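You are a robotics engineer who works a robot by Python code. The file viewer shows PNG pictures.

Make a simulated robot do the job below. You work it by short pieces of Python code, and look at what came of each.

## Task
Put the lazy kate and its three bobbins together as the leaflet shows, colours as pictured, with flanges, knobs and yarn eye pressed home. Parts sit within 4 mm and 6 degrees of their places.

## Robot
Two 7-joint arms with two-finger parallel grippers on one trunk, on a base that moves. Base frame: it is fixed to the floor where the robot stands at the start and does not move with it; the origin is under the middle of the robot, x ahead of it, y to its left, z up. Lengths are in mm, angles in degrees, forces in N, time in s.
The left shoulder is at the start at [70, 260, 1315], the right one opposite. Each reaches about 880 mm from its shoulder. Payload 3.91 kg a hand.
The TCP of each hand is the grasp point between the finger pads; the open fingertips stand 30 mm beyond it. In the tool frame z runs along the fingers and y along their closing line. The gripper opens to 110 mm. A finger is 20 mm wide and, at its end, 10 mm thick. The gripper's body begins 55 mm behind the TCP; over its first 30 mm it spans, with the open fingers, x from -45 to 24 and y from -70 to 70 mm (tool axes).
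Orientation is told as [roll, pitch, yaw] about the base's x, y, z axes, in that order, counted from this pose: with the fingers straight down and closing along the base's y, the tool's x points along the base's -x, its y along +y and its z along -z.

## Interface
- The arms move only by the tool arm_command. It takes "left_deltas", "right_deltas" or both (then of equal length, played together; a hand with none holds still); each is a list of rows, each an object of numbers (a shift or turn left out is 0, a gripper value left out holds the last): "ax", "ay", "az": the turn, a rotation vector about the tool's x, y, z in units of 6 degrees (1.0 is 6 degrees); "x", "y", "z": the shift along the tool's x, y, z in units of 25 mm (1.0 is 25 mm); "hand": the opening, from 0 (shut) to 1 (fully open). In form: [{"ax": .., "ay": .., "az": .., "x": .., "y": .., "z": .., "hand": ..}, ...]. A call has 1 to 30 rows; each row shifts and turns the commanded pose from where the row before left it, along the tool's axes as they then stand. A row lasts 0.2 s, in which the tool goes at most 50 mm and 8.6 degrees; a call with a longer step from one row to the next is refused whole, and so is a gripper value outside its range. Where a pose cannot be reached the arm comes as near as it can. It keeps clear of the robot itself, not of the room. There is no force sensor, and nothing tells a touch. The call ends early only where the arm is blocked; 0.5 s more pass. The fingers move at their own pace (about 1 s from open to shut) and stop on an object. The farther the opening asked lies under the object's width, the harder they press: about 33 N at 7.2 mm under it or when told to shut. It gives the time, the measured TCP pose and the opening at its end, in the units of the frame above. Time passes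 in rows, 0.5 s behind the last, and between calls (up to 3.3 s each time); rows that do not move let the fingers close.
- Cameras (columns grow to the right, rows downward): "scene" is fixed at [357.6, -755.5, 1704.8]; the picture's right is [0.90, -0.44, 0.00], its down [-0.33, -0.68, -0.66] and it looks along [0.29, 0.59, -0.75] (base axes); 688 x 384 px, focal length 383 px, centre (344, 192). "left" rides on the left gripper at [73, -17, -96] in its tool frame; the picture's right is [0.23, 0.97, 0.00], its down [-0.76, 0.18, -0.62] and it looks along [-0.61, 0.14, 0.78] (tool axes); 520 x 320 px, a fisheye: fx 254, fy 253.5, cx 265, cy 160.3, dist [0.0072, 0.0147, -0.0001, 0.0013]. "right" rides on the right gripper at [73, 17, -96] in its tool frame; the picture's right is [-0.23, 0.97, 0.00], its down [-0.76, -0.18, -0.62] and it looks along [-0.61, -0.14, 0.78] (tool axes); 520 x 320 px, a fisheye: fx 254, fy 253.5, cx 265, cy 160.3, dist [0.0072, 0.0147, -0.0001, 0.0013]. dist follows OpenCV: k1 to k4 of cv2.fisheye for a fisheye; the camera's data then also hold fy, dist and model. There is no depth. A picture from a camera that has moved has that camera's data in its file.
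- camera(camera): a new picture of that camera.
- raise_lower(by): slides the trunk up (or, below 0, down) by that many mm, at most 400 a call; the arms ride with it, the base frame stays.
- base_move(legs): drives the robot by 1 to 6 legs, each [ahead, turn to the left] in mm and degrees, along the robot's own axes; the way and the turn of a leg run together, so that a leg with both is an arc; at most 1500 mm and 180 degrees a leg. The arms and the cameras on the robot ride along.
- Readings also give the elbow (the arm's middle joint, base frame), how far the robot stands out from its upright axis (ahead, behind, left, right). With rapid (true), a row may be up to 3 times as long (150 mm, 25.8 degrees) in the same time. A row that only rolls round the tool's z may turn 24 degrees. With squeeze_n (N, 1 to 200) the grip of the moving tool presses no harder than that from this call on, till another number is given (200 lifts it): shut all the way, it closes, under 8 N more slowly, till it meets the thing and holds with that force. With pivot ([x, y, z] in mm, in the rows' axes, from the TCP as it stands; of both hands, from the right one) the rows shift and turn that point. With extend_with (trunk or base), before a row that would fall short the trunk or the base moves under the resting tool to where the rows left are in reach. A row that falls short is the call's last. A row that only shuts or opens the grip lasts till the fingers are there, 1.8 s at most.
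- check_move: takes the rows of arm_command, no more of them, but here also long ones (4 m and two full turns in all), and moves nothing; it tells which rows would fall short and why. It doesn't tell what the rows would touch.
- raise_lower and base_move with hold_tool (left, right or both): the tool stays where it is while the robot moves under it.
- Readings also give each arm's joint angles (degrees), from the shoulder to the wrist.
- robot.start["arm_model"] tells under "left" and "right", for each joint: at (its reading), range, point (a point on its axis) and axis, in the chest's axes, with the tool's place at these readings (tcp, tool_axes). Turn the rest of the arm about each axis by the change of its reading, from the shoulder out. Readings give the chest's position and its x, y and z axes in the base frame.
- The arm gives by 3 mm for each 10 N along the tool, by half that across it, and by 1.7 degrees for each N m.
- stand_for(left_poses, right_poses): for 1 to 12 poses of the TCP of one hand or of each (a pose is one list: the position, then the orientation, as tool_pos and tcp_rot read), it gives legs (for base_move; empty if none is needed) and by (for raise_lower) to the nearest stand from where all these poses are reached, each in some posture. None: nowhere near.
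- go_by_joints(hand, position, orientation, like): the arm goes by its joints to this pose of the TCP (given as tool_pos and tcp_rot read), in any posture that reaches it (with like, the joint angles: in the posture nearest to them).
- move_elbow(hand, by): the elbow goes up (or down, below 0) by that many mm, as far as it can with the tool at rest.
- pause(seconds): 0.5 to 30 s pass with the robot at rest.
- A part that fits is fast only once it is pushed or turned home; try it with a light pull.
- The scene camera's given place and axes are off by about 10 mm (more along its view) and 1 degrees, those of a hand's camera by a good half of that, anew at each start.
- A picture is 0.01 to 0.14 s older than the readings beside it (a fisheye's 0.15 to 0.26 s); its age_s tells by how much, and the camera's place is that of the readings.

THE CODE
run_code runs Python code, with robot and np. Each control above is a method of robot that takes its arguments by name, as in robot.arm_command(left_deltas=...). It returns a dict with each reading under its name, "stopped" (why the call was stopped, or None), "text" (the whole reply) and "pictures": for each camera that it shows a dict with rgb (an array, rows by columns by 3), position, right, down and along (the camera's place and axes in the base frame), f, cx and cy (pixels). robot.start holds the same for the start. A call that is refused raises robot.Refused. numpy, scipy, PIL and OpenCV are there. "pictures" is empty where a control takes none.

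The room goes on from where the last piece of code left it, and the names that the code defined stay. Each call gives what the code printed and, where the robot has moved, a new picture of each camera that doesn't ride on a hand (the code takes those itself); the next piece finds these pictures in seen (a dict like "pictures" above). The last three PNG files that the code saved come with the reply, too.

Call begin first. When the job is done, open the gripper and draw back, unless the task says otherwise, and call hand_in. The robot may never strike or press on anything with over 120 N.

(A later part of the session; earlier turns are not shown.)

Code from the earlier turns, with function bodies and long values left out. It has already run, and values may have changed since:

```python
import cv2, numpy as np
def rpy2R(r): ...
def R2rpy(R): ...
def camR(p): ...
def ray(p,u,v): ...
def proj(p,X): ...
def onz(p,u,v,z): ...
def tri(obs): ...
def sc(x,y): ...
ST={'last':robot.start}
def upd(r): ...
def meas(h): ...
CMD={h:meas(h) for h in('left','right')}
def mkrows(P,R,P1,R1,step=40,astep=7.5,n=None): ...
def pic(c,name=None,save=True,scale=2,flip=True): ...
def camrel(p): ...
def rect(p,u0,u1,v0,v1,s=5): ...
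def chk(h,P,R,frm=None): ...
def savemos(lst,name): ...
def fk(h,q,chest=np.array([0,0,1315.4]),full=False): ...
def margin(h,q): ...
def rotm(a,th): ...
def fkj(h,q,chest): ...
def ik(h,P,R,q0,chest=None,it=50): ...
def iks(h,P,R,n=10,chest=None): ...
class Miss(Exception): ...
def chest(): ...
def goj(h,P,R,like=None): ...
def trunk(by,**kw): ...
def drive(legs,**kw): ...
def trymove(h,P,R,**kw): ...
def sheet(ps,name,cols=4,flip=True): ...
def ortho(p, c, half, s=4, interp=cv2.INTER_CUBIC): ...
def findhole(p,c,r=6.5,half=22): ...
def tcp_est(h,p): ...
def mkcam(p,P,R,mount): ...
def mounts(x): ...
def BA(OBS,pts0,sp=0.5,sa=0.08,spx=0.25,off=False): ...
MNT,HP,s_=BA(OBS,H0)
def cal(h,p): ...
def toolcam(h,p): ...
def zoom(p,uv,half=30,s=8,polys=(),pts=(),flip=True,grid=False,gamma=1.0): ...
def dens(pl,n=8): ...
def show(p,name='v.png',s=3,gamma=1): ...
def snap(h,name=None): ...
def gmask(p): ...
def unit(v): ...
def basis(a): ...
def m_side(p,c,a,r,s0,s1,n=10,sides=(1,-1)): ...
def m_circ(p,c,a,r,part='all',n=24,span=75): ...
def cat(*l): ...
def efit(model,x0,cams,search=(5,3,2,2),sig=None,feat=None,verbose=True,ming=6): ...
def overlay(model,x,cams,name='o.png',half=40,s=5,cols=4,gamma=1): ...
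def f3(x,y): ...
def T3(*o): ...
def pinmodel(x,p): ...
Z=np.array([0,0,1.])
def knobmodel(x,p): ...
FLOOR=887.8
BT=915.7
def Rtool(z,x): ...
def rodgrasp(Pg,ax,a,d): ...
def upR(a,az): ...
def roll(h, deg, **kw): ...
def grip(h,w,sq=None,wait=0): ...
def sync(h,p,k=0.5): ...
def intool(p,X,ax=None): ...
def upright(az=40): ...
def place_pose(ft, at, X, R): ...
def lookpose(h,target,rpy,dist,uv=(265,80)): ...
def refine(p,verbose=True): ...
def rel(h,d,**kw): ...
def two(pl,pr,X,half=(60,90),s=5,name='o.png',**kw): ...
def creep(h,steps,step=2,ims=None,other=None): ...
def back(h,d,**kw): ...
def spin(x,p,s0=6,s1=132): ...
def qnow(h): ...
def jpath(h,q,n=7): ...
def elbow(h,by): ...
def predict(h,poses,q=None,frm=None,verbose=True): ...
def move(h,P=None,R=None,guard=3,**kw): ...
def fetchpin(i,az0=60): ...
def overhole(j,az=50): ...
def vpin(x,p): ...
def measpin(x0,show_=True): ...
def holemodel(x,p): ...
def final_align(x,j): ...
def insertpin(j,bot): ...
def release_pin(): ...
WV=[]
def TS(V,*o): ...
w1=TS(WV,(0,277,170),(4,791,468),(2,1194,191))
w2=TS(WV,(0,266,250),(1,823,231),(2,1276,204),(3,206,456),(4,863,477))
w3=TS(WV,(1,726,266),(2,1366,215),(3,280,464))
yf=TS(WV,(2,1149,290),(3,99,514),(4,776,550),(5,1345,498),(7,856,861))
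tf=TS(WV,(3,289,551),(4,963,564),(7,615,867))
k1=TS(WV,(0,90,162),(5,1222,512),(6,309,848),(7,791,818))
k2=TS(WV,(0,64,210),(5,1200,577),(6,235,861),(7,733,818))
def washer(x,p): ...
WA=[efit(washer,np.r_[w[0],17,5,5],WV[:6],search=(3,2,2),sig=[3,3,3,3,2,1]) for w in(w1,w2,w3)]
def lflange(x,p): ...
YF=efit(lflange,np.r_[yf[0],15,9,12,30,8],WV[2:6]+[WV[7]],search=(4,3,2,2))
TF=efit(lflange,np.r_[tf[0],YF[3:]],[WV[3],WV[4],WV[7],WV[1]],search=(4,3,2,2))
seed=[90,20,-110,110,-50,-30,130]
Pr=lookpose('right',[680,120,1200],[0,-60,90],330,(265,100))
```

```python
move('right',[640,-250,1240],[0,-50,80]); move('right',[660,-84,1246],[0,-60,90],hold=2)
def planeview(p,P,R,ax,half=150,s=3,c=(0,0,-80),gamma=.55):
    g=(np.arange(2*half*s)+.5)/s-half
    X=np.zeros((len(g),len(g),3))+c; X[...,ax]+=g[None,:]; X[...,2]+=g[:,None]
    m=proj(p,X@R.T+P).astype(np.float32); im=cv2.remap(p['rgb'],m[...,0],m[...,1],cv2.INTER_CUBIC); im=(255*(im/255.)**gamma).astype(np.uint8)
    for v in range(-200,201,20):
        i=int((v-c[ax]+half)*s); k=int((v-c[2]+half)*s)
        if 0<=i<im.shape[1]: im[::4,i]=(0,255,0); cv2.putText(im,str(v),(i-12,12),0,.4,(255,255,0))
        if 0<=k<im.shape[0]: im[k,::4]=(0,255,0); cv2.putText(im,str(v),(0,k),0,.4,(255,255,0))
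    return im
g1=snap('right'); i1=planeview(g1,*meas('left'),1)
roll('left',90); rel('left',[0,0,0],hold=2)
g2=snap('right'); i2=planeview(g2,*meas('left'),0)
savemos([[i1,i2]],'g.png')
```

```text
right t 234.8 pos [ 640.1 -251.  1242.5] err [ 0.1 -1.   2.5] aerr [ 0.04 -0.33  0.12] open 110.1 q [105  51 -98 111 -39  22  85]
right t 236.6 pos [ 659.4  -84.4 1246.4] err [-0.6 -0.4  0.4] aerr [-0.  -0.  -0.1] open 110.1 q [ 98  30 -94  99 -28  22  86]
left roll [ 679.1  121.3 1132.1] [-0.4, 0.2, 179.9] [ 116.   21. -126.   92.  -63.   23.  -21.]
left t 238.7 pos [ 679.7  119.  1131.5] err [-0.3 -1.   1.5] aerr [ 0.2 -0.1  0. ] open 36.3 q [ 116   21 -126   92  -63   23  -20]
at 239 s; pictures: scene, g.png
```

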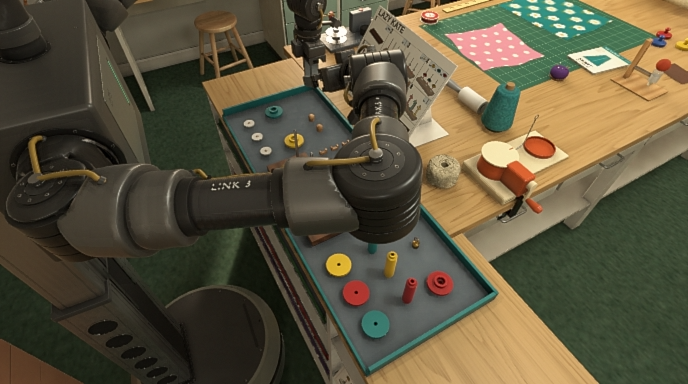

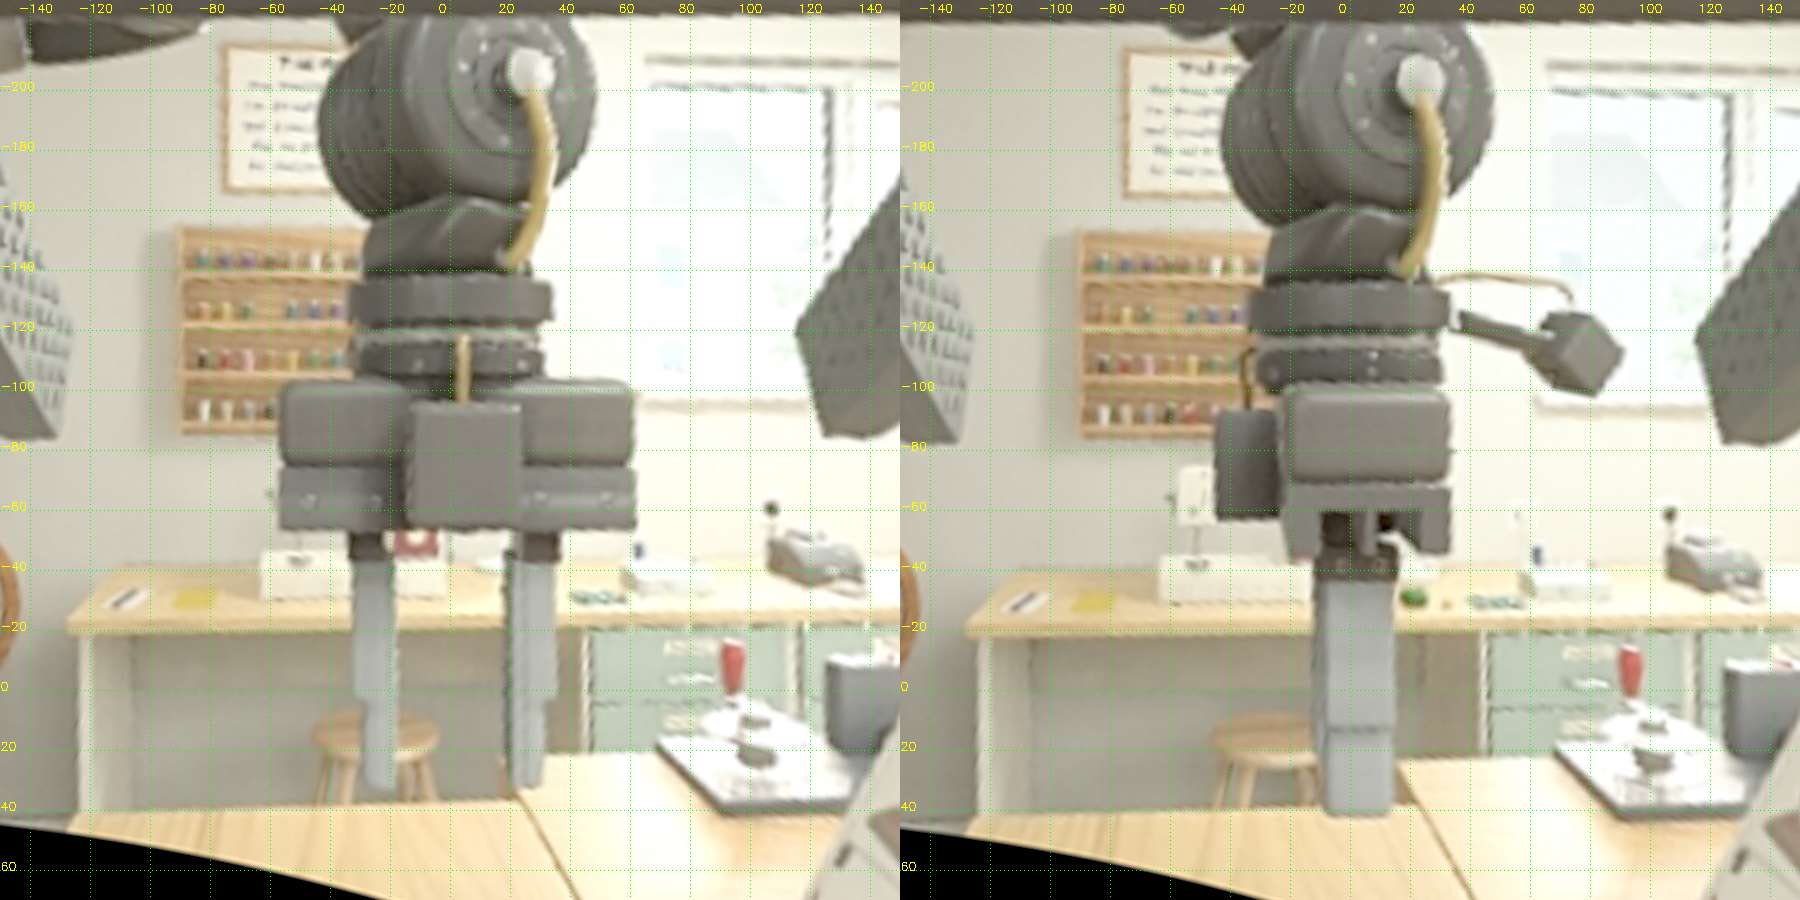

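```python
for c in([108,-92,1335],[108,-92,1400],[50,-92,1400]):
  print(c)
  for X in [np.r_[HP[j][:2],z] for j in range(3) for z in(920,1075)]+[WA[0][:3],WA[2][:3],YF[:3],TF[:3]]:
      out=[]
      for az in(-30,-38):
        R=rpy2R([0,-40,az]); P=X-R[:,2]*24
        q,e=ik('left',P,R,[80,20,-105,110,-45,-50,130],np.array(c,float)); out.append('%s m%d e%d'%(q.round().astype(int),margin('left',q).min(),e))
      print('  ',X.round(),*out)
```

```text
[108, -92, 1335]
   [577.  -4. 920.] [  66   32 -104  122  -36  -60  117] m22 e0 [  66   36 -104  121  -28  -53  103] m22 e0
   [ 577.   -4. 1075.] [ 110   17 -125  138  -50  -46  170] m2 e0 [ 101   28 -112  137  -52  -42  150] m7 e0
   [ 584. -104.  920.] [  66   14 -100  112  -54  -62  136] m30 e0 [  68   18 -103  113  -41  -56  119] m31 e0
   [ 584. -104. 1075.] [ 113   -2 -124  127  -51  -40 -177] m-5 e0 [ 101   10 -109  127  -59  -40  163] m8 e0
   [ 591. -204.  920.] [ 62   0 -94  96 -58 -62 134] m22 e0 [ 66   3 -99  98 -48 -55 124] m25 e0
   [ 591. -204. 1075.] [  95   -8 -100  110  -76  -39  177] m-4 e0 [  96   -4 -101  111  -66  -38  163] m9 e0
   [516. 122. 898.] [ 46  58 -99 130  -2 -53  73] m13 e0 [  51   60 -102  129   -6  -44   72] m15 e0
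   [507. 272. 899.] [  48   79 -102  123    0  -25   68] m20 e0 [  52   80 -104  121   -4  -17   65] m23 e0
   [612. 129. 911.] [  65   53 -104  118  -18  -41   92] m25 e0 [  66   55 -105  116  -17  -33   85] m27 e0
   [601. 295. 911.] [  64   73 -105  111  -12  -16   78] m33 e0 [  66   73 -105  107  -14   -8   72] m36 e0
[108, -92, 1400]
   [577.  -4. 920.] [  57   33 -108  113  -10  -57   93] m31 e0 [  58   35 -107  112  -11  -49   86] m31 e0
   [ 577.   -4. 1075.] [  91   23 -115  133  -56  -54  158] m11 e0 [  85   32 -107  132  -49  -49  135] m12 e0
   [ 584. -104.  920.] [  60   16 -107  104  -25  -61  111] m38 e0 [  59   19 -107  104  -20  -54   99] m39 e0
   [ 584. -104. 1075.] [  88    6 -108  122  -69  -51  171] m0 e0 [  87   12 -107  122  -58  -49  151] m21 e0
   [ 591. -204.  920.] [  58    1 -103   90  -34  -60  116] m23 e0 [  59    4 -104   91  -28  -54  106] m26 e0
   [ 591. -204. 1075.] [  83   -7 -101  105  -74  -48  167] m4 e0 [  83   -2 -101  107  -64  -47  152] m20 e0
   [516. 122. 898.] [  41   54 -103  120   11  -46   63] m24 e0 [  46   55 -107  118    6  -39   63] m25 e0
   [507. 272. 899.] [  43   72 -106  113   10  -22   64] m30 e0 [  46   73 -107  111    5  -14   61] m33 e0
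   [612. 129. 911.] [  57   50 -107  109   -5  -38   82] m35 e0 [  59   51 -107  107   -7  -29   77] m37 e0
   [601. 295. 911.] [  56   67 -107  102   -3  -14   74] m40 e0 [  58   67 -107   98   -5   -6   69] m39 e0
[50, -92, 1400]
   [577.  -4. 920.] [  61   30 -106  104  -17  -49   98] m40 e0 [  62   32 -106  103  -16  -41   90] m40 e0
   [ 577.   -4. 1075.] [  85   29 -104  122  -52  -46  139] m22 e0 [  83   33 -103  121  -45  -40  123] m23 e0
   [ 584. -104.  920.] [  61   15 -104   95  -26  -52  107] m38 e0 [  62   18 -104   95  -22  -45   98] m40 e0
   [ 584. -104. 1075.] [  85   12 -102  111  -60  -46  149] m22 e0 [  84   16 -102  112  -51  -42  134] m32 e0
   [ 591. -204.  920.] [  60    0 -101   80  -31  -51  110] m23 e0 [  61    3 -101   81  -28  -45  101] m25 e0
   [ 591. -204. 1075.] [ 81  -2 -97  95 -64 -45 148] m20 e0 [ 81   1 -98  97 -56 -41 135] m24 e0
   [516. 122. 898.] [  52   51 -107  112    2  -42   76] m31 e0 [  54   52 -108  111   -2  -34   72] m33 e0
   [507. 272. 899.] [  51   68 -107  107    3  -19   71] m37 e0 [  53   68 -107  104   -1  -11   66] m39 e0
   [612. 129. 911.] [  62   45 -106   99  -11  -31   87] m40 e0 [  63   46 -107   97  -12  -22   81] m40 e0
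   [601. 295. 911.] [  61   62 -106   92   -7   -9   78] m40 e0 [  62   61 -107   89   -9   -1   72] m40 e0
at 239 s; pictures: none, as the robot has not moved
```

```python
move('right',[660,-300,1200],[0,-45,60])
move('left',[680,170,1130],[0,0,-120]); move('left',[660,200,1100],[0,-20,-60])
drive([[-55,0]]); trunk(65)
def tilt(b,az): return rpy2R([0,-b,az])
def graspat(X,R,d): return np.array(X,float)-R[:,2]*d
# lowest finger corner 2 mm over the floor
def dgrasp(zc,b,clear=2.2): b=np.radians(b); return 30-((zc-FLOOR-clear)-10*np.sin(b))/np.cos(b)
wc=WA[0][:3]-[0,0,2.3]; print('d',dgrasp(wc[2],40))
R=tilt(40,-40); Pg=graspat(wc,R,dgrasp(wc[2],40))
move('left',Pg+[0,0,110],R,hand=48); move('left',Pg+[0,0,30],R,hold=2)
p=snap('left'); sync('left',p,.8); show(p,'a.png',2)
x=efit(washer,WA[0],[p],search=(3,2,2),sig=[3,3,.3,.1,.1,.1]); overlay(washer,x,[p],half=50,s=6); print(x-WA[0])
```

```text
right t 240.6 pos [ 660.9 -299.  1202.3] err [0.9 1.  2.3] aerr [0.16 0.07 0.14] open 110.1 q [103  55 -98 115 -44   6  95]
left t 242.8 pos [ 678.6  170.3 1130.6] err [-1.4  0.3  0.6] aerr [0.36 0.02 0.3 ] open 36.3 q [ 112   29 -118   91  -72   18   31]
left t 245.2 pos [ 659.3  200.7 1100.6] err [-0.7  0.7  0.6] aerr [0.22 0.02 0.13] open 36.3 q [ 102   50 -106  104  -61    8   86]
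base [50.6, -93.0, 0.1] [53.3, -91.9, 1335.0] None
chest [54.9, -91.4, 1397.3] None [-910.0, 30.0]
d 30.706242454083434
left t 249.8 pos [ 502.1  133.5 1030.4] err [ 1.31 -1.68  0.99] aerr [-0.12 -0.03  0.24] open 48.4 q [  69   58 -107  127  -20  -37   88]
left t 250.9 pos [500.5 134.2 950.9] err [-0.29 -0.98  1.49] aerr [-0.12 -0.03  0.14] open 48.4 q [  59   55 -109  117   -6  -34   75]
fit [517.07 120.63 898.34  17.15   4.35   4.32] n [35] med px 0.12
[ 1.17 -1.86  0.15  0.07 -0.03  0.02]
at 251 s; pictures: scene, a.png, o.png
```

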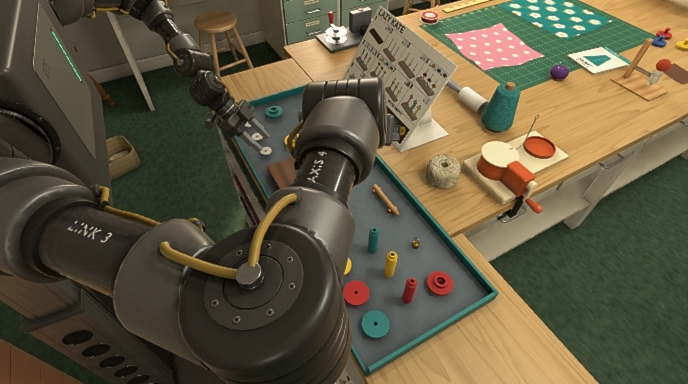

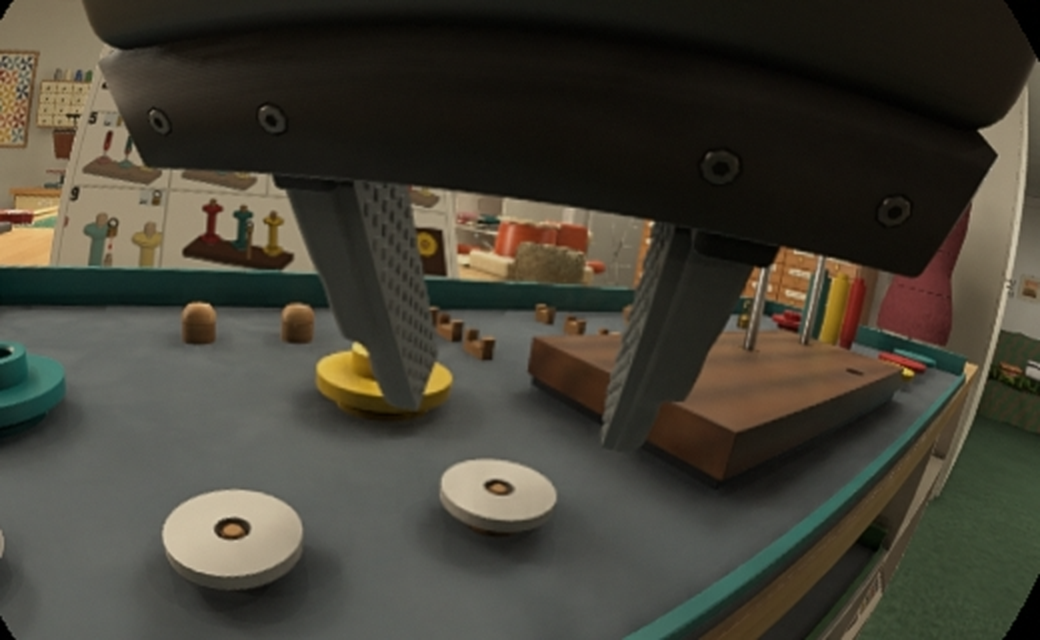

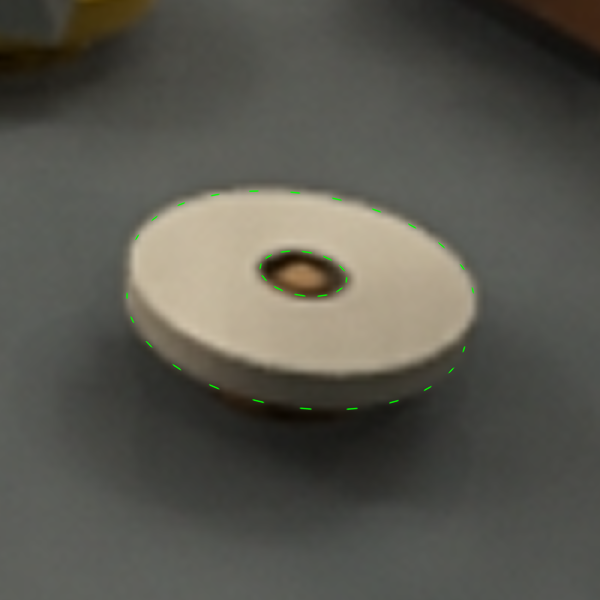

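```python
def cornergrasp(X,b,az,h):
    R=tilt(b,az); t=np.array([10-h*np.sin(np.radians(b)),0,30-h*np.cos(np.radians(b))]); return np.array(X,float)-R@t,R,t
wc=np.r_[WA[0][:2]+[.4,-.6],896.3]
Pg,R,tW=cornergrasp(wc,40,-40,6.6)
move('left',Pg+[0,0,10],R,step=12,hold=2); p=snap('left'); sync('left',p)
x=efit(washer,np.r_[wc[:2],898.6,17.1,4.5,4.3],[p],search=(3,2,2),sig=[3,3,3,.01,.1,.1]); print(x[:3]-wc)
move('left',Pg,step=5,hold=2); p1=snap('left')
x=efit(washer,np.r_[wc[:2],898.6,17.1,4.5,4.3],[p1],search=(3,2,2),sig=[3,3,3,.01,.1,.1]); print(x[:3]-wc, intool(p1,x[:3]-[0,0,2.3]),tW)
show(p1,'a.png',3)
```

```text
left t 251.9 pos [507.8 129.8 929.3] err [0.4  0.43 0.19] aerr [-0.12 -0.03  0.14] open 48.4 q [  56   52 -109  112   -4  -33   73]
fit [517.74 121.27 897.73  17.1    4.38   4.3 ] n [35] med px 0.19
[ 1.43 -0.63  1.43]
left t 252.8 pos [506.8 129.2 918.5] err [-0.6  -0.17 -0.61] aerr [-0.13  0.04  0.04] open 48.4 q [  55   52 -109  111   -2  -32   72]
fit [517.74 121.14 897.17  17.1    4.32   4.31] n [35] med px 0.15
[ 1.43 -0.76  0.87] [ 5.23  0.73 26.4 ] [ 5.76  0.   24.94]
at 253 s; pictures: scene, a.png
```

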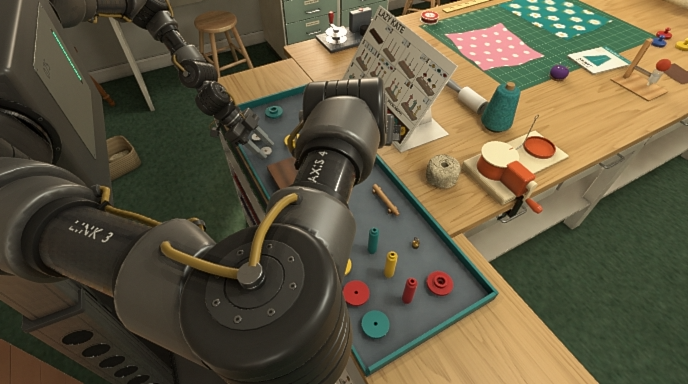

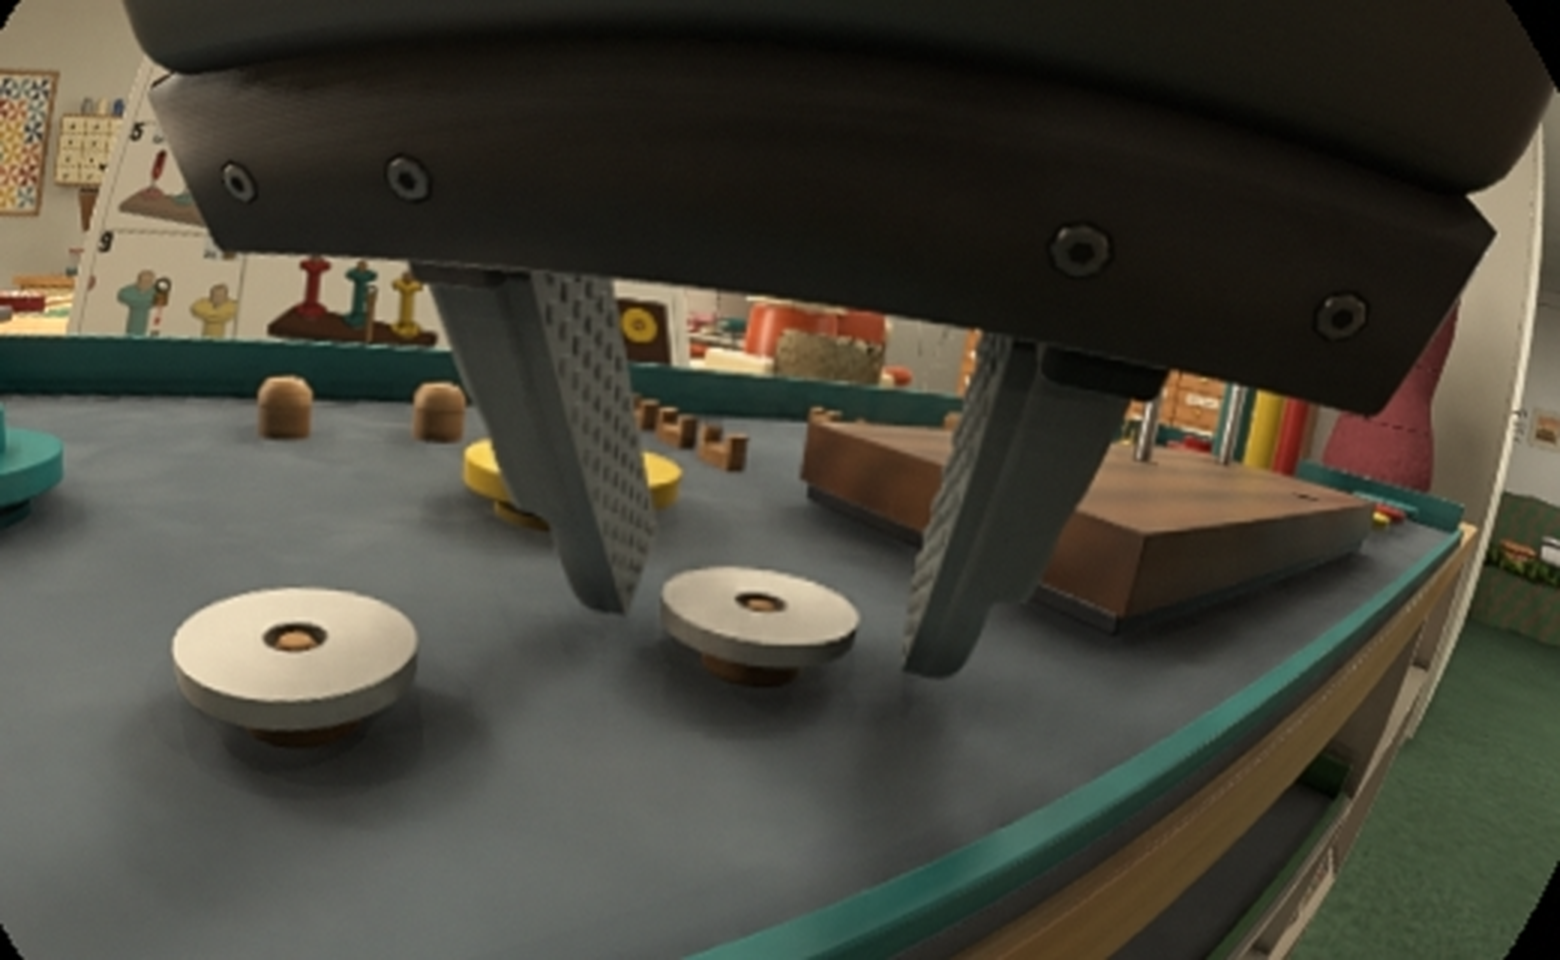

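```python
rel('left',[0.8,0,0],verbose=False)
grip('left',0,sq=15,wait=4)
rel('left',[0,0,12],step=4,verbose=False); rel('left',[0,0,25],hold=2)
p2=snap('left')
def held(p):
    q=toolcam(p['h'],p); q['h']=p['h']; return q
def washerT(x,p):
    c=x[:3]; a=unit([-np.sin(x[3]),x[4],-np.cos(x[3])])
    return cat(m_circ(p,c,a,17.15,'far',24,70),m_circ(p,c-a*4.4,a,17.15,'near',24,65),m_circ(p,c,a,17.15,'near',16,55),m_circ(p,c,a,4.35,'all',12))
up=np.array([-np.sin(np.radians(40)),0,-np.cos(np.radians(40))])
xW=efit(washerT,np.r_[np.array([5.2,0,26])+up*2.2,np.radians(40),0],[held(p2)],search=(4,3,2,1.5),sig=[2,1,2,.1,.05]); print(np.degrees(xW[3:]))
overlay(washerT,xW,[held(p2)],half=(70,50),s=8)
```

```text
left opening 33.2 pos [508.3 129.5 919.3] err [0.1  0.13 0.19] 
left t 257.2 pos [508.7 128.1 957.5] err [ 0.5  -1.27  1.39] aerr [-0.13  0.04  0.14] open 33.2 q [  60   54 -108  116   -8  -34   77]
fit [ 2.84 -0.31 25.77  0.69 -0.01] n [37] med px 0.16
[39.46 -0.54]
at 257 s; pictures: scene, o.png
```

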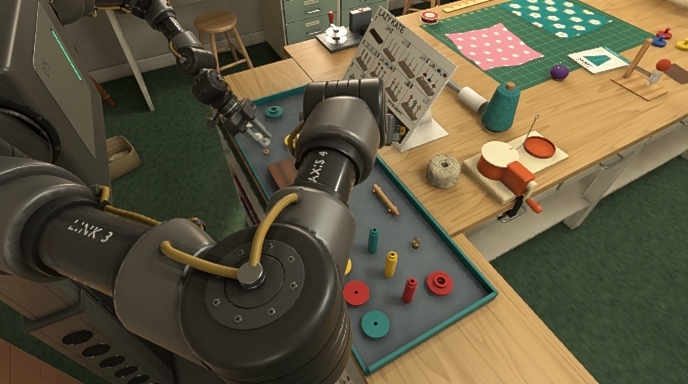

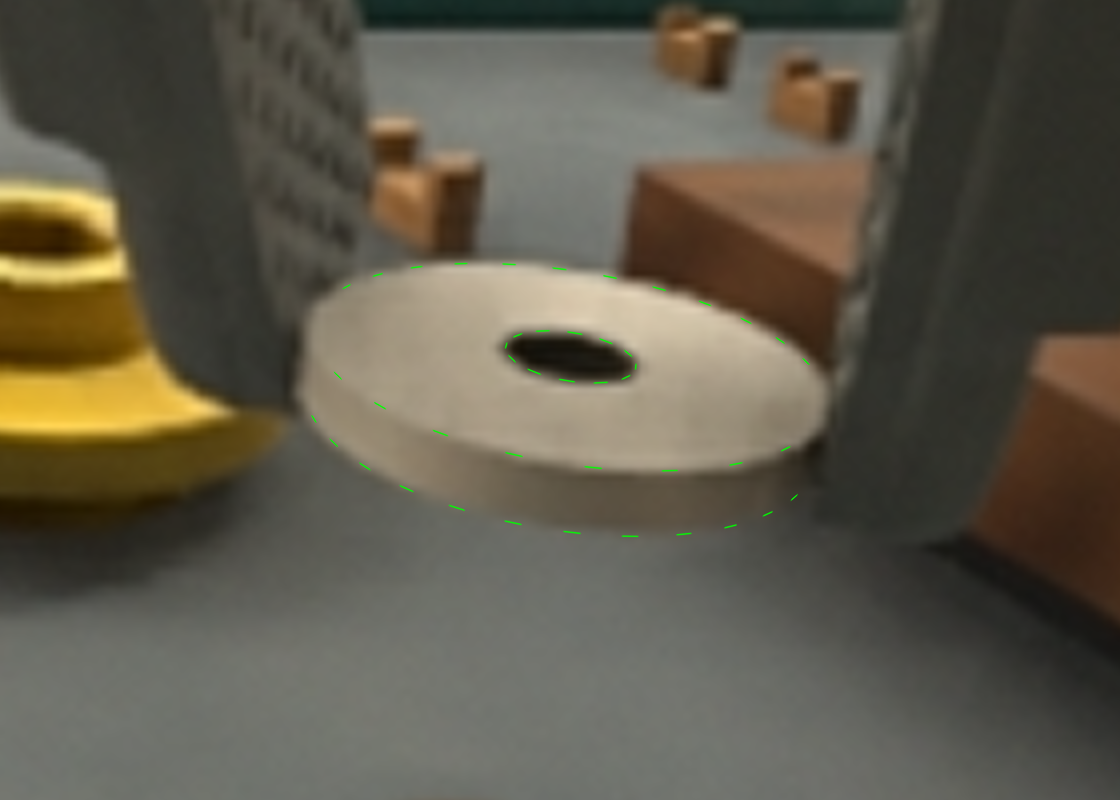

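```python
PTOP=1055.7
def observer(h,target,az,dist=300,pitch=-48,uv=(265,130),hand=70,via=None):
    R=rpy2R([0,pitch,az]); P=lookpose(h,target,R,dist,uv)
    if via is not None: move(h,P+via,R,verbose=False,hand=hand)
    move(h,P,R,hand=hand,hold=2); return P
def latw(p,X):
    v=X-p['position']; return unit([-v[1],v[0],0])
def rodlat(p,base,top,r=4.0,s0=0.35,s1=0.97,rng=7,brng=1.5,clip=22):
    # lateral offsets (top, base) of a rod of known radius
    w=latw(p,top); ss=np.linspace(s0,s1,40); o=np.arange(-rng-r-3,rng+r+3.01,.1)
    X=(base+ss[:,None]*(top-base))[:,None,:]+o[None,:,None]*w
    m=proj(p,X).astype(np.float32); im=cv2.remap(p['rgb'].astype(np.float32),m[...,0],m[...,1],cv2.INTER_CUBIC)
    bad=cv2.remap(gmask(p),m[...,0],m[...,1],cv2.INTER_NEAREST,borderValue=1)>0
    mmpx=np.linalg.norm(top-p['position'])/254; k=max(2,int(round(mmpx*5)))
    g=np.zeros(im.shape[:2]); g[:,k:-k]=np.linalg.norm(im[:,2*k:]-im[:,:-2*k],axis=2); g=np.log1p(g/clip); g[bad]=0
    best=(-1,0,0); ar=np.arange(len(ss))
    for b in np.arange(-brng,brng+.01,.25):
        dl=np.arange(-rng,rng+.01,.1); c=b+(dl[:,None]-b)*ss[None,:]
        iL=np.round((c-r-o[0])/.1).astype(int); iR=np.round((c+r-o[0])/.1).astype(int)
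        sc_=np.sqrt(g[ar,iL]*g[ar,iR]).mean(1)-0.003*b*b; i=sc_.argmax()
        if sc_[i]>best[0]: best=(sc_[i],dl[i],b)
    return w,best[1],best[2],best[0]
def pintop(j,cams,s0=0.35,s1=0.97):
    base=np.r_[HP[j][:2],BT]; top=np.r_[HP[j][:2],PTOP]; res=[rodlat(p,base,top,s0=s0,s1=s1) for p in cams]
    d=np.linalg.lstsq(np.array([r[0][:2] for r in res]),np.array([r[1] for r in res]),rcond=None)[0]
    print(' pin',j,'lean',d,[(round(r[1],1),round(r[2],1),round(r[3],2)) for r in res]); return top+np.r_[d,0],res
def rodpolys(j,r,rad=4):
    w,t,b,_=r; base=np.r_[HP[j][:2],BT]+w*b; top=np.r_[HP[j][:2],PTOP]+w*t
    return [dens([base+w*rad,top+w*rad,top-w*rad,base-w*rad])]
def holdpose(t,X,R): return np.array(X,float)-R@t
tW=xW[:3]-up*2.2
rel('left',[0,0,130],verbose=False)
R=tilt(40,-33)
move('left',holdpose(tW,np.r_[HP[0][:2],PTOP+40],R)+[-20,50,0],R,verbose=False)
move('left',holdpose(tW,np.r_[HP[0][:2],PTOP+17],R),R,hold=2)
observer('right',np.r_[HP[0][:2],PTOP],65)
pl=snap('left'); pr=snap('right'); sync('left',pl)
top,res=pintop(0,[pl,pr])
savemos([[zoom(p,proj(p,top-[0,0,20]),(55,70),7,rodpolys(0,r)) for p,r in zip((pl,pr),res)]],'o.png'); show(pr,'a.png',2)
```

```text
left t 260.6 pos [ 564.3    4.4 1095.5] err [-1.2   0.13 -0.97] aerr [-0.05 -0.08 -0.3 ] open 33.2 q [  86   30 -106  122  -48  -44  134]
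right t 262.7 pos [ 482.2 -146.6 1101.1] err [-0.84 -0.37  0.57] aerr [-0.06 -0.12 -0.05] open 69.9 q [  80   38 -106  130  -26  -33   92]
 pin 0 lean [ 0.16 -1.42] [(np.float64(-1.2), np.float64(-0.5), np.float64(0.64)), (np.float64(-0.9), np.float64(-1.0), np.float64(1.01))]
at 263 s; pictures: scene, o.png, a.png
```

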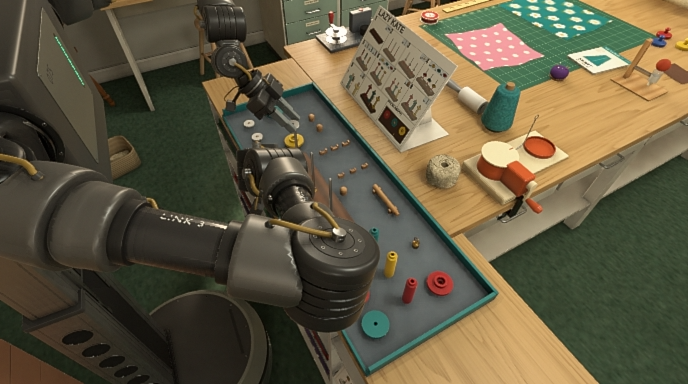

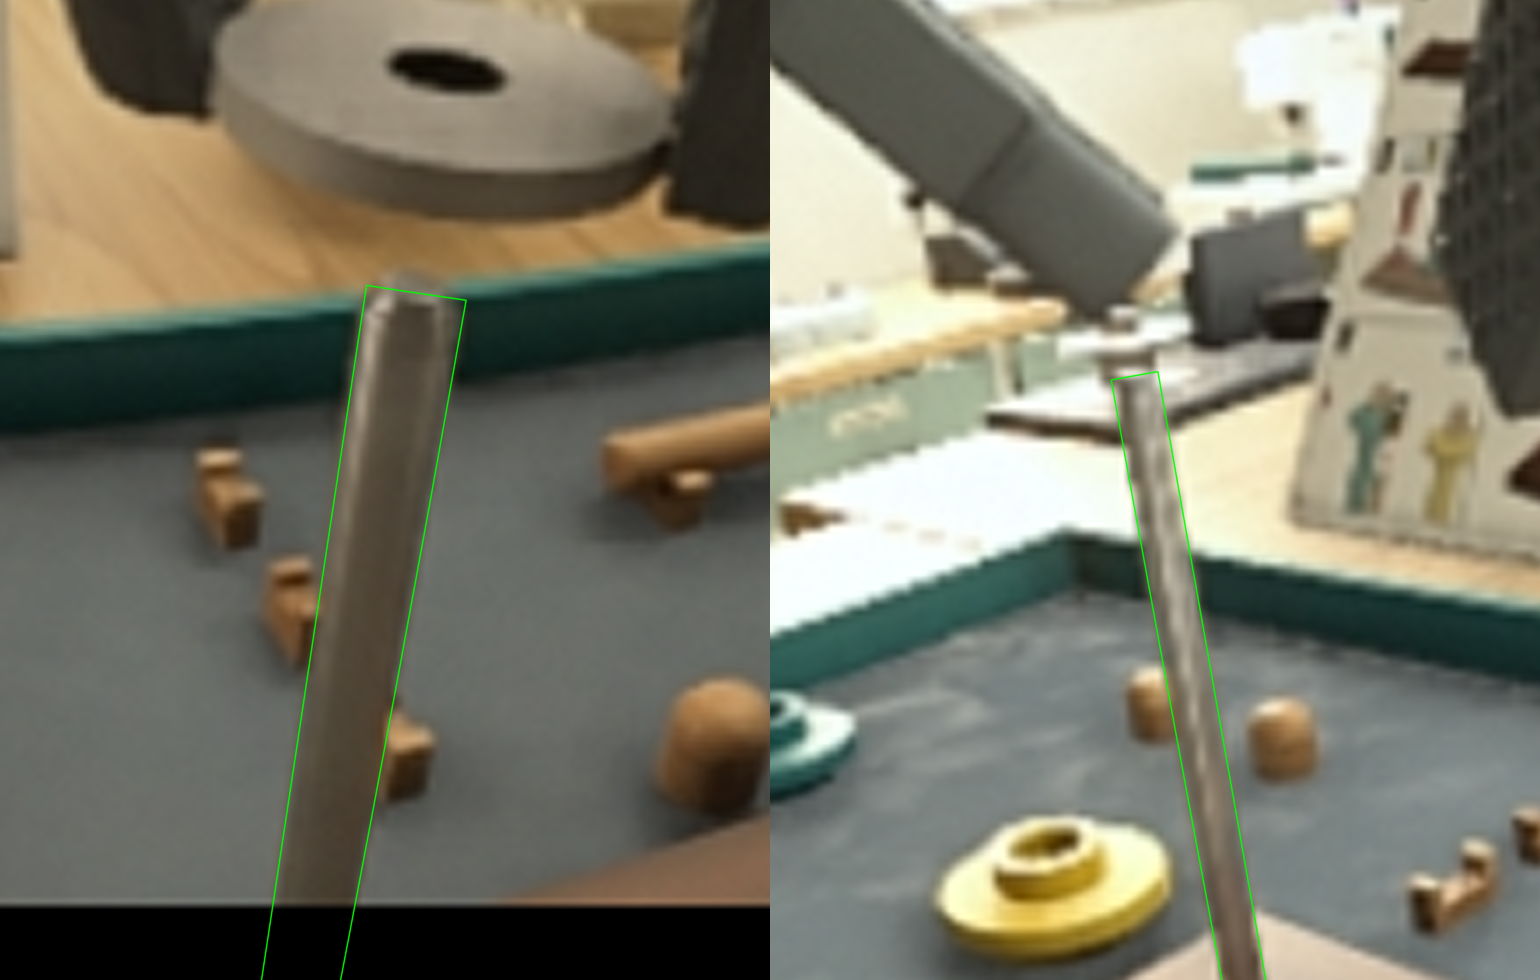

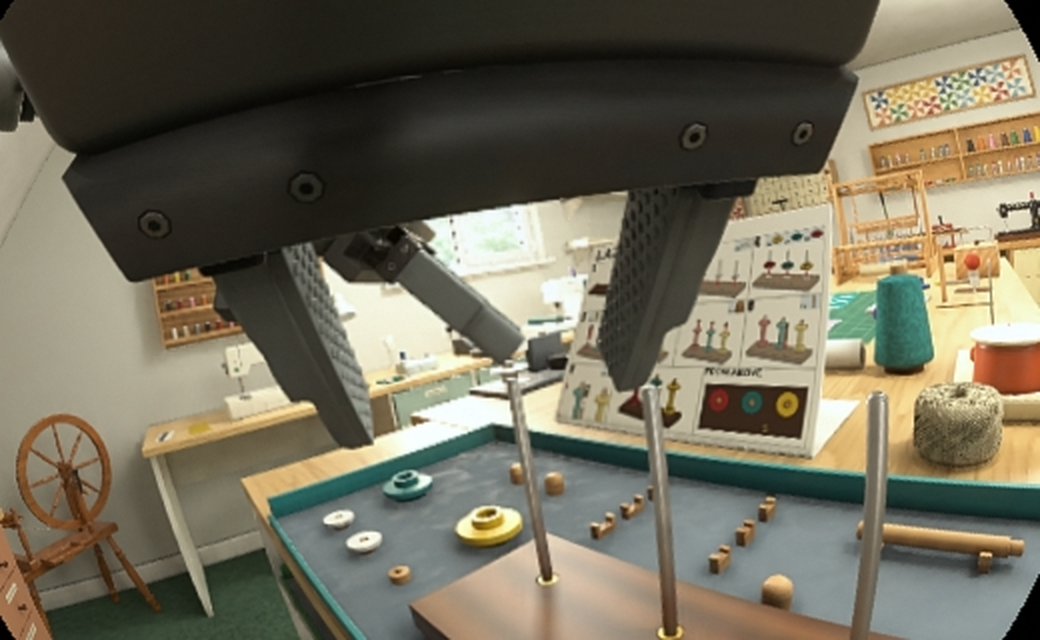

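```python
def observer(h,target,az,dist=270,pitch=-25,uv=(265,105),hand=80,via=None):
    R=rpy2R([0,pitch,az]); P=lookpose(h,target,R,dist,uv)
    if via is not None: move(h,P+via,R,verbose=False,hand=hand)
    move(h,P,R,hand=hand,hold=3); return P
observer('right',np.r_[HP[0][:2],PTOP],70)
def wsh(x,p):
    c=x[:3]; return cat(m_circ(p,c,Z,17.1,'far',32,90),m_circ(p,c-Z*4.4,Z,17.1,'near',32,90),m_circ(p,c,Z,4.35,'all',12))
def othermask(p,h2):
    # add the other hand's fingers to the mask of picture p
    m=gmask(p).copy(); P,R=CMD[h2]; w=ST['last'][h2+'_opening']/2; c=R.T@(p['position']-P); sg=np.sign(c[1])
    for (z0,z1,t) in((-55,0,15),(0,30,10)):
        X=np.array([[x,sg*y,z] for x in(-10.5,10.5) for y in(w,w+t) for z in(z0,z1+.5)])@R.T+P
        cv2.fillPoly(m,[cv2.convexHull(proj(p,X).round().astype(np.int32))],1)
    p['mask']=cv2.dilate(m,np.ones((2,2),np.uint8)); return p
def align(h,j,model,tpt,extra=(),zoff=0,name='o.png',s0=.35,feat=None,half=(55,60)):
    o='right' if h=='left' else 'left'
    ph=snap(h); po=othermask(snap(o),h)
    top,res=pintop(j,[ph,po],s0=s0)
    c0=ph['T'][0]+ph['T'][1]@tpt; offs=[];ims=[];W=[]
    for p,r in zip((ph,po),res):
        v=unit(c0-p['position']); x=efit(model,c0,[p],search=(3,2,1.5),sig=[1.5,1.5,1.5],verbose=False,feat=feat)
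        w=r[0]; pt=np.r_[HP[j][:2],PTOP]+w*r[1]; offs.append(w@(pt-x)); W.append(w[:2])
        X,T=model(x,p); ims.append(zoom(p,proj(p,c0-[0,0,10]),half,7,rodpolys(j,r)+[[a-t*.5,a+t*.5] for a,t in zip(X,T)])); print('  part-pred',x-c0)
    d=np.linalg.solve(np.array(W),np.array(offs)); savemos([ims],name)
    print('need shift',d,'| by model',(top-c0)[:2],'height',c0[2]-PTOP); return d,c0
d,c0=align('left',0,wsh,xW[:3])
```

```text
right t 264.6 pos [ 528.6  -90.2 1169.4] err [-0.18  0.53  1.73] aerr [ 0.   -0.29 -0.13] open 79.8 q [ 102   15 -105  114  -53   -6  118]
 pin 0 lean [ 1.11 -0.9 ] [(np.float64(-0.3), np.float64(0.0), np.float64(0.65)), (np.float64(-1.4), np.float64(-1.5), np.float64(0.84))]
  part-pred [-0.44  0.27  0.22]
  part-pred [-2.64  0.75  0.15]
need shift [ 2.37 -1.46] | by model [ 0.   -0.21] height 19.488276969970684
at 265 s; pictures: scene, o.png
```

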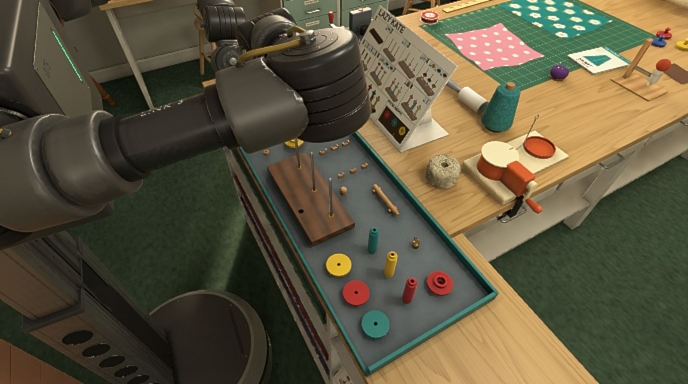

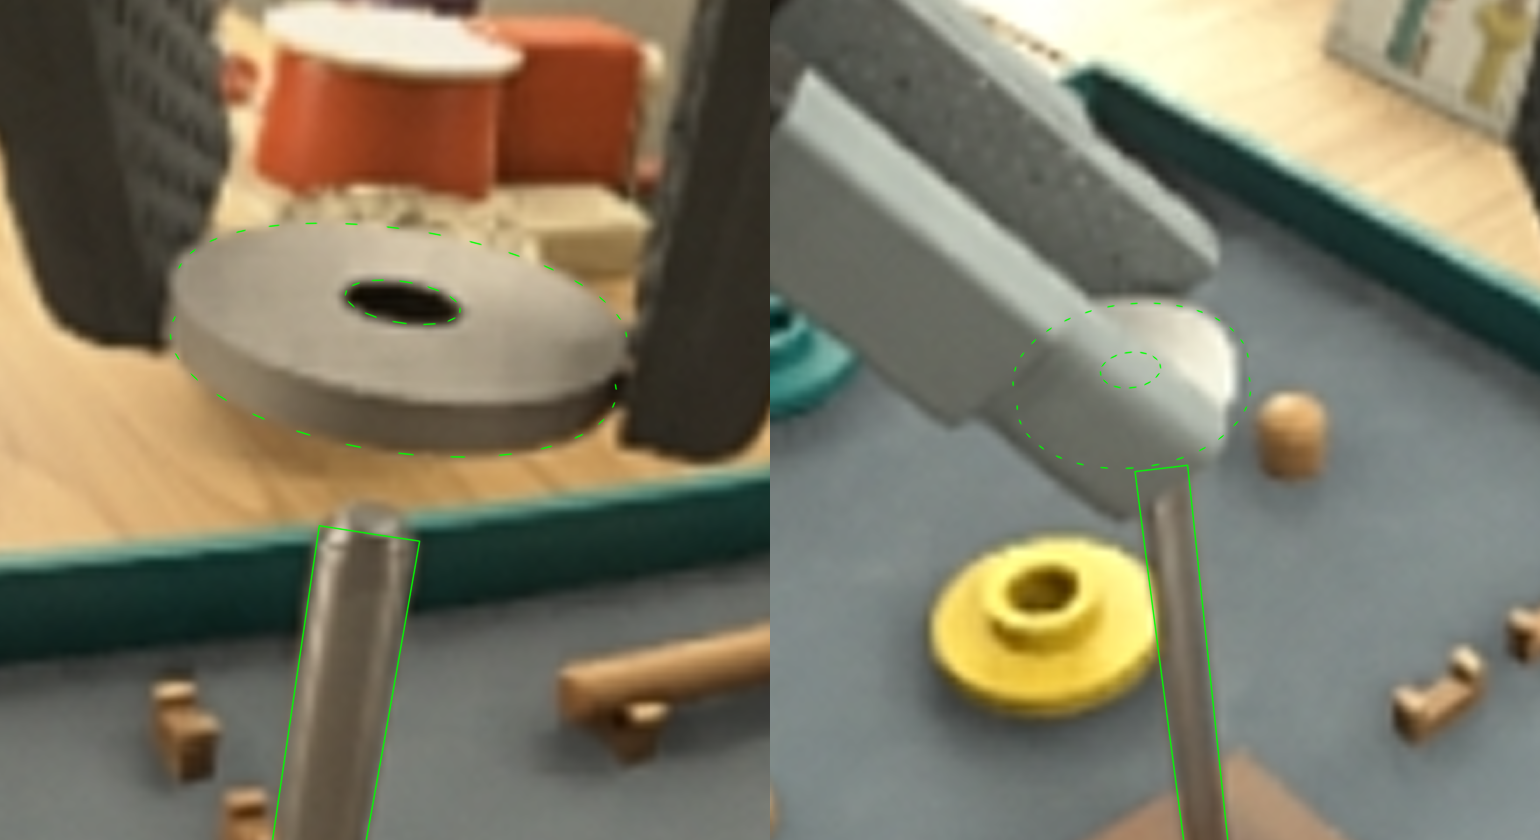

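```python
def fingerpolys(h,T=None):
    P,R=T or CMD[h]; w=ST['last'][h+'_opening']/2; out=[]
    for sg in(1,-1):
        for y in(w,w+10): out.append((dens(np.array([[10,sg*y,0],[10,sg*y,30],[-10,sg*y,30],[-10,sg*y,0]])@R.T+P),1 if y==w else 2))
    return out
pl=snap('left'); pr=snap('right'); c0=pl['T'][0]+pl['T'][1]@xW[:3]
def circ(c,r,a=Z,n=40):
    e,f=basis(a); t=np.linspace(0,2*np.pi,n)[:,None]; return np.array(c)+r*(np.cos(t)*e+np.sin(t)*f)
i1=zoom(pr,proj(pr,c0),(35,35),12,fingerpolys('left',pl['T'])+[circ(c0,17)])
i2=zoom(pr,proj(pr,c0),(35,35),12)
savemos([[i1,i2]],'o.png')
for p in(pl,pr):
    b=findhole(p,HP[3],r=7,half=16); print(b and b[0]-HP[3])
```

```text
None
None
at 265 s; pictures: o.png
```

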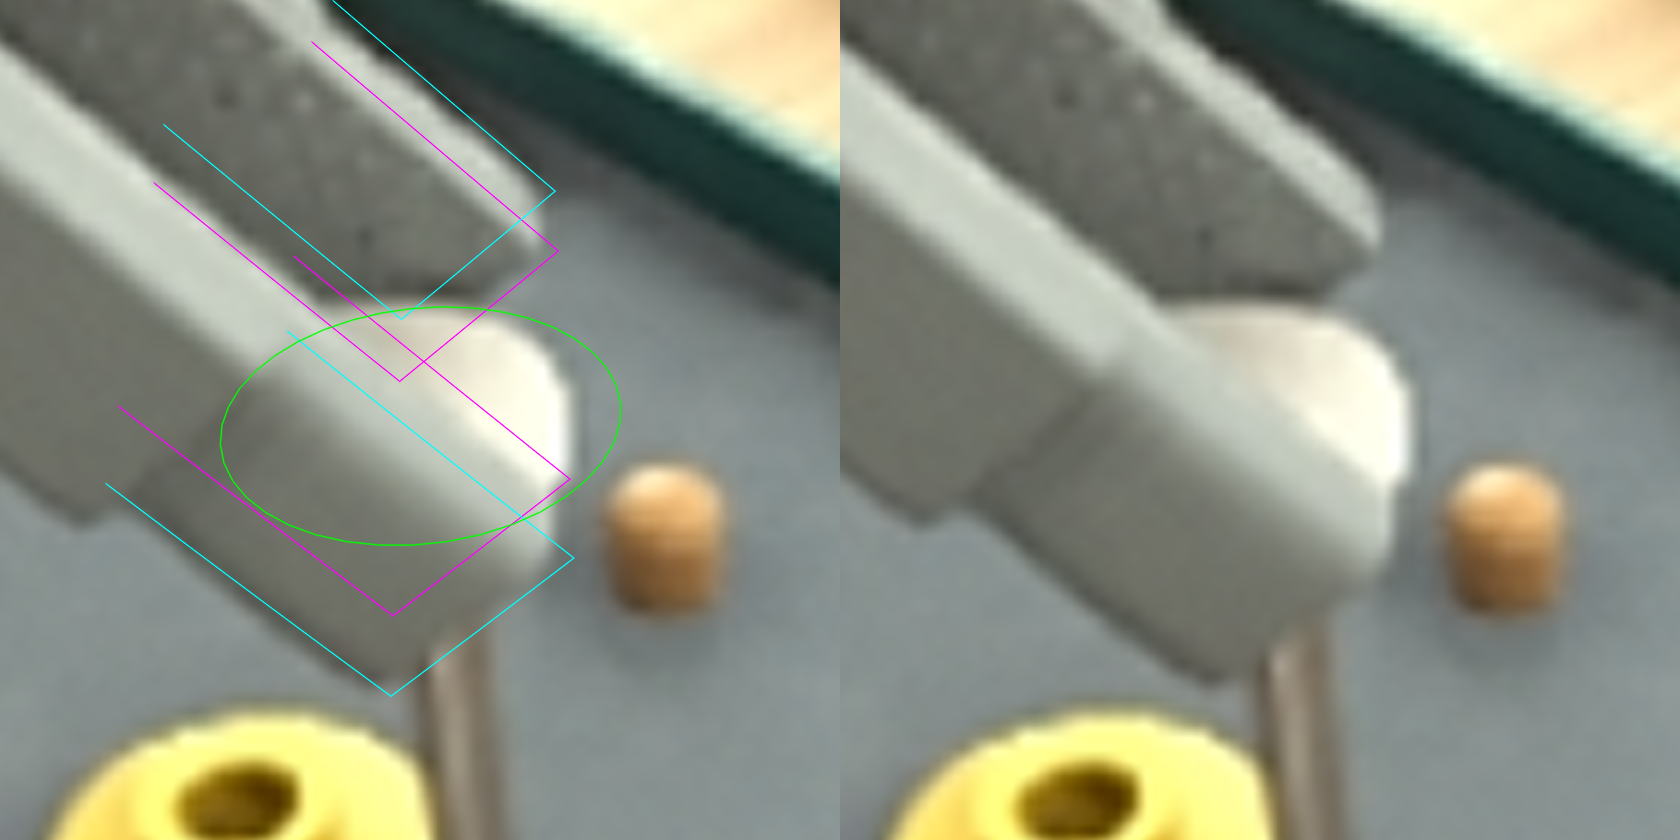

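```python
observer('right',np.r_[HP[0][:2],PTOP+10],108,dist=255)
pr2=othermask(snap('right'),'left'); pl=snap('left'); pr=othermask(pr,'left')
c0=pl['T'][0]+pl['T'][1]@xW[:3]
def wsh4(x,p):
    c=x[:3]; return cat(m_circ(p,c,Z,x[3],'far',40,90),m_circ(p,c-Z*4.4,Z,x[3],'near',40,90),m_circ(p,c,Z,4.35,'all',12))
x=efit(wsh4,np.r_[c0+[-3,2,.8],16.8],[pl,pr,pr2],search=(3,2,1.5),sig=[3,3,3,1]); print(x[:3]-c0,intool(pl,x[:3]))
overlay(wsh4,x,[pl,pr,pr2],half=40,s=7)
top,res=pintop(0,[pl,pr,pr2]); print('shift',top-x[:3])
```

```text
right t 266.8 pos [ 590.7  -90.4 1171. ] err [0.1  0.39 2.81] aerr [-0.22  0.02 -0.06] open 79.8 q [ 103   11 -111   87  -49   26   66]
fit [ 575.01   -2.63 1076.58   16.55] n [37, 11, 34] med px 0.26
[-3.61  1.77  1.55] [ 4.89 -0.8  22.02]
 pin 0 lean [ 1.32 -0.22] [(np.float64(0.5), np.float64(0.8), np.float64(0.6)), (np.float64(-1.4), np.float64(-1.5), np.float64(0.87)), (np.float64(-1.1), np.float64(-1.2), np.float64(0.67))]
shift [  3.72  -1.42 -20.88]
at 267 s; pictures: scene, o.png
```

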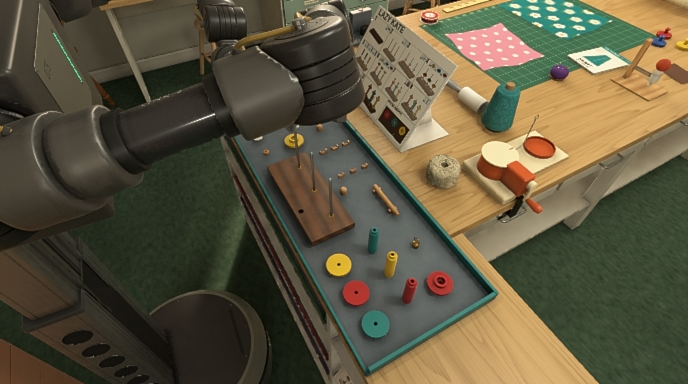

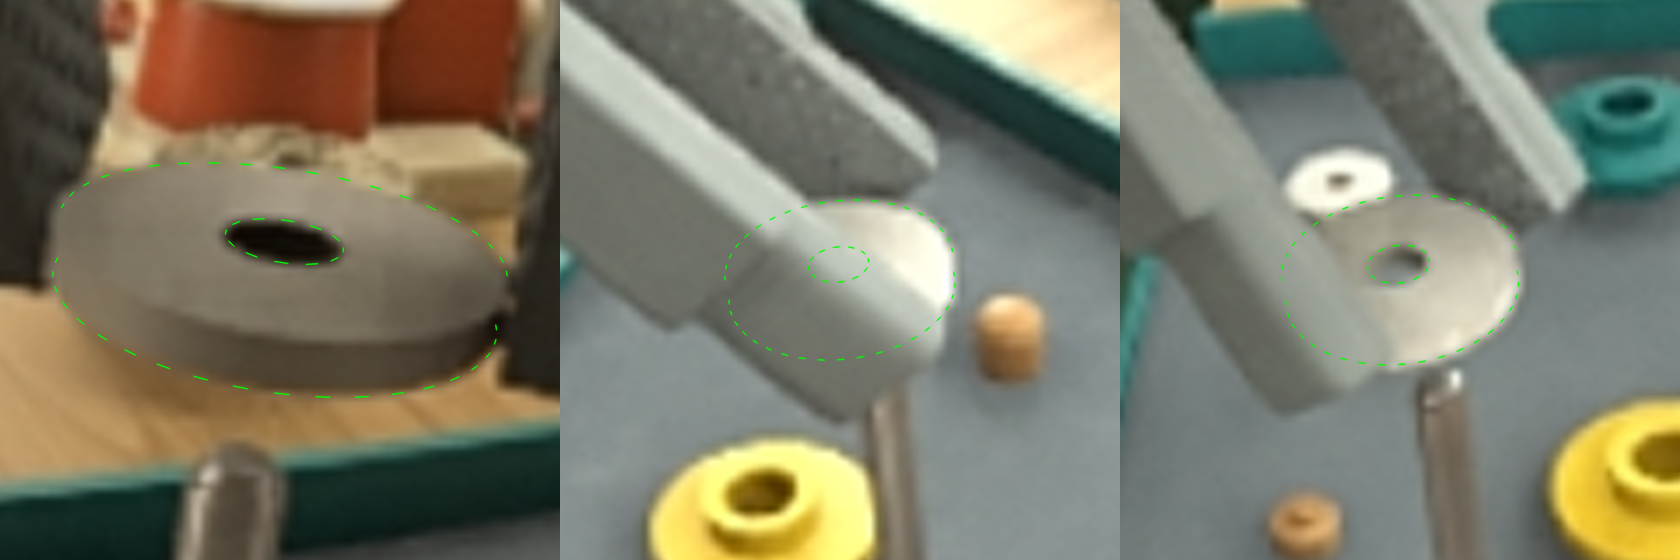

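```python
tWt=intool(pl,x[:3]); tWt[1]=-.4
def wsh(x,p):
    c=x[:3]; return cat(m_circ(p,c,Z,16.85,'far',40,90),m_circ(p,c-Z*4.4,Z,16.85,'near',40,90),m_circ(p,c,Z,4.35,'all',20))
rel('left',[3.6,-1.5,-9],step=5,hold=3)
d,c0=align('left',0,wsh,tWt)
```

```text
left t 267.8 pos [ 569.     2.4 1088.4] err [0.15 0.03 0.82] aerr [-0.   -0.09 -0.07] open 33.2 q [  85   30 -106  121  -47  -44  132]
 pin 0 lean [ 1.24 -1.3 ] [(np.float64(-0.6), np.float64(0.5), np.float64(0.73)), (np.float64(-1.0), np.float64(-0.5), np.float64(0.6))]
  part-pred [ 0.86 -0.76 -0.38]
  part-pred [-0.03 -0.75 -0.28]
need shift [ 0.7  -1.19] | by model [ 0.59 -1.46] height 12.669421173988894
at 268 s; pictures: scene, o.png
```

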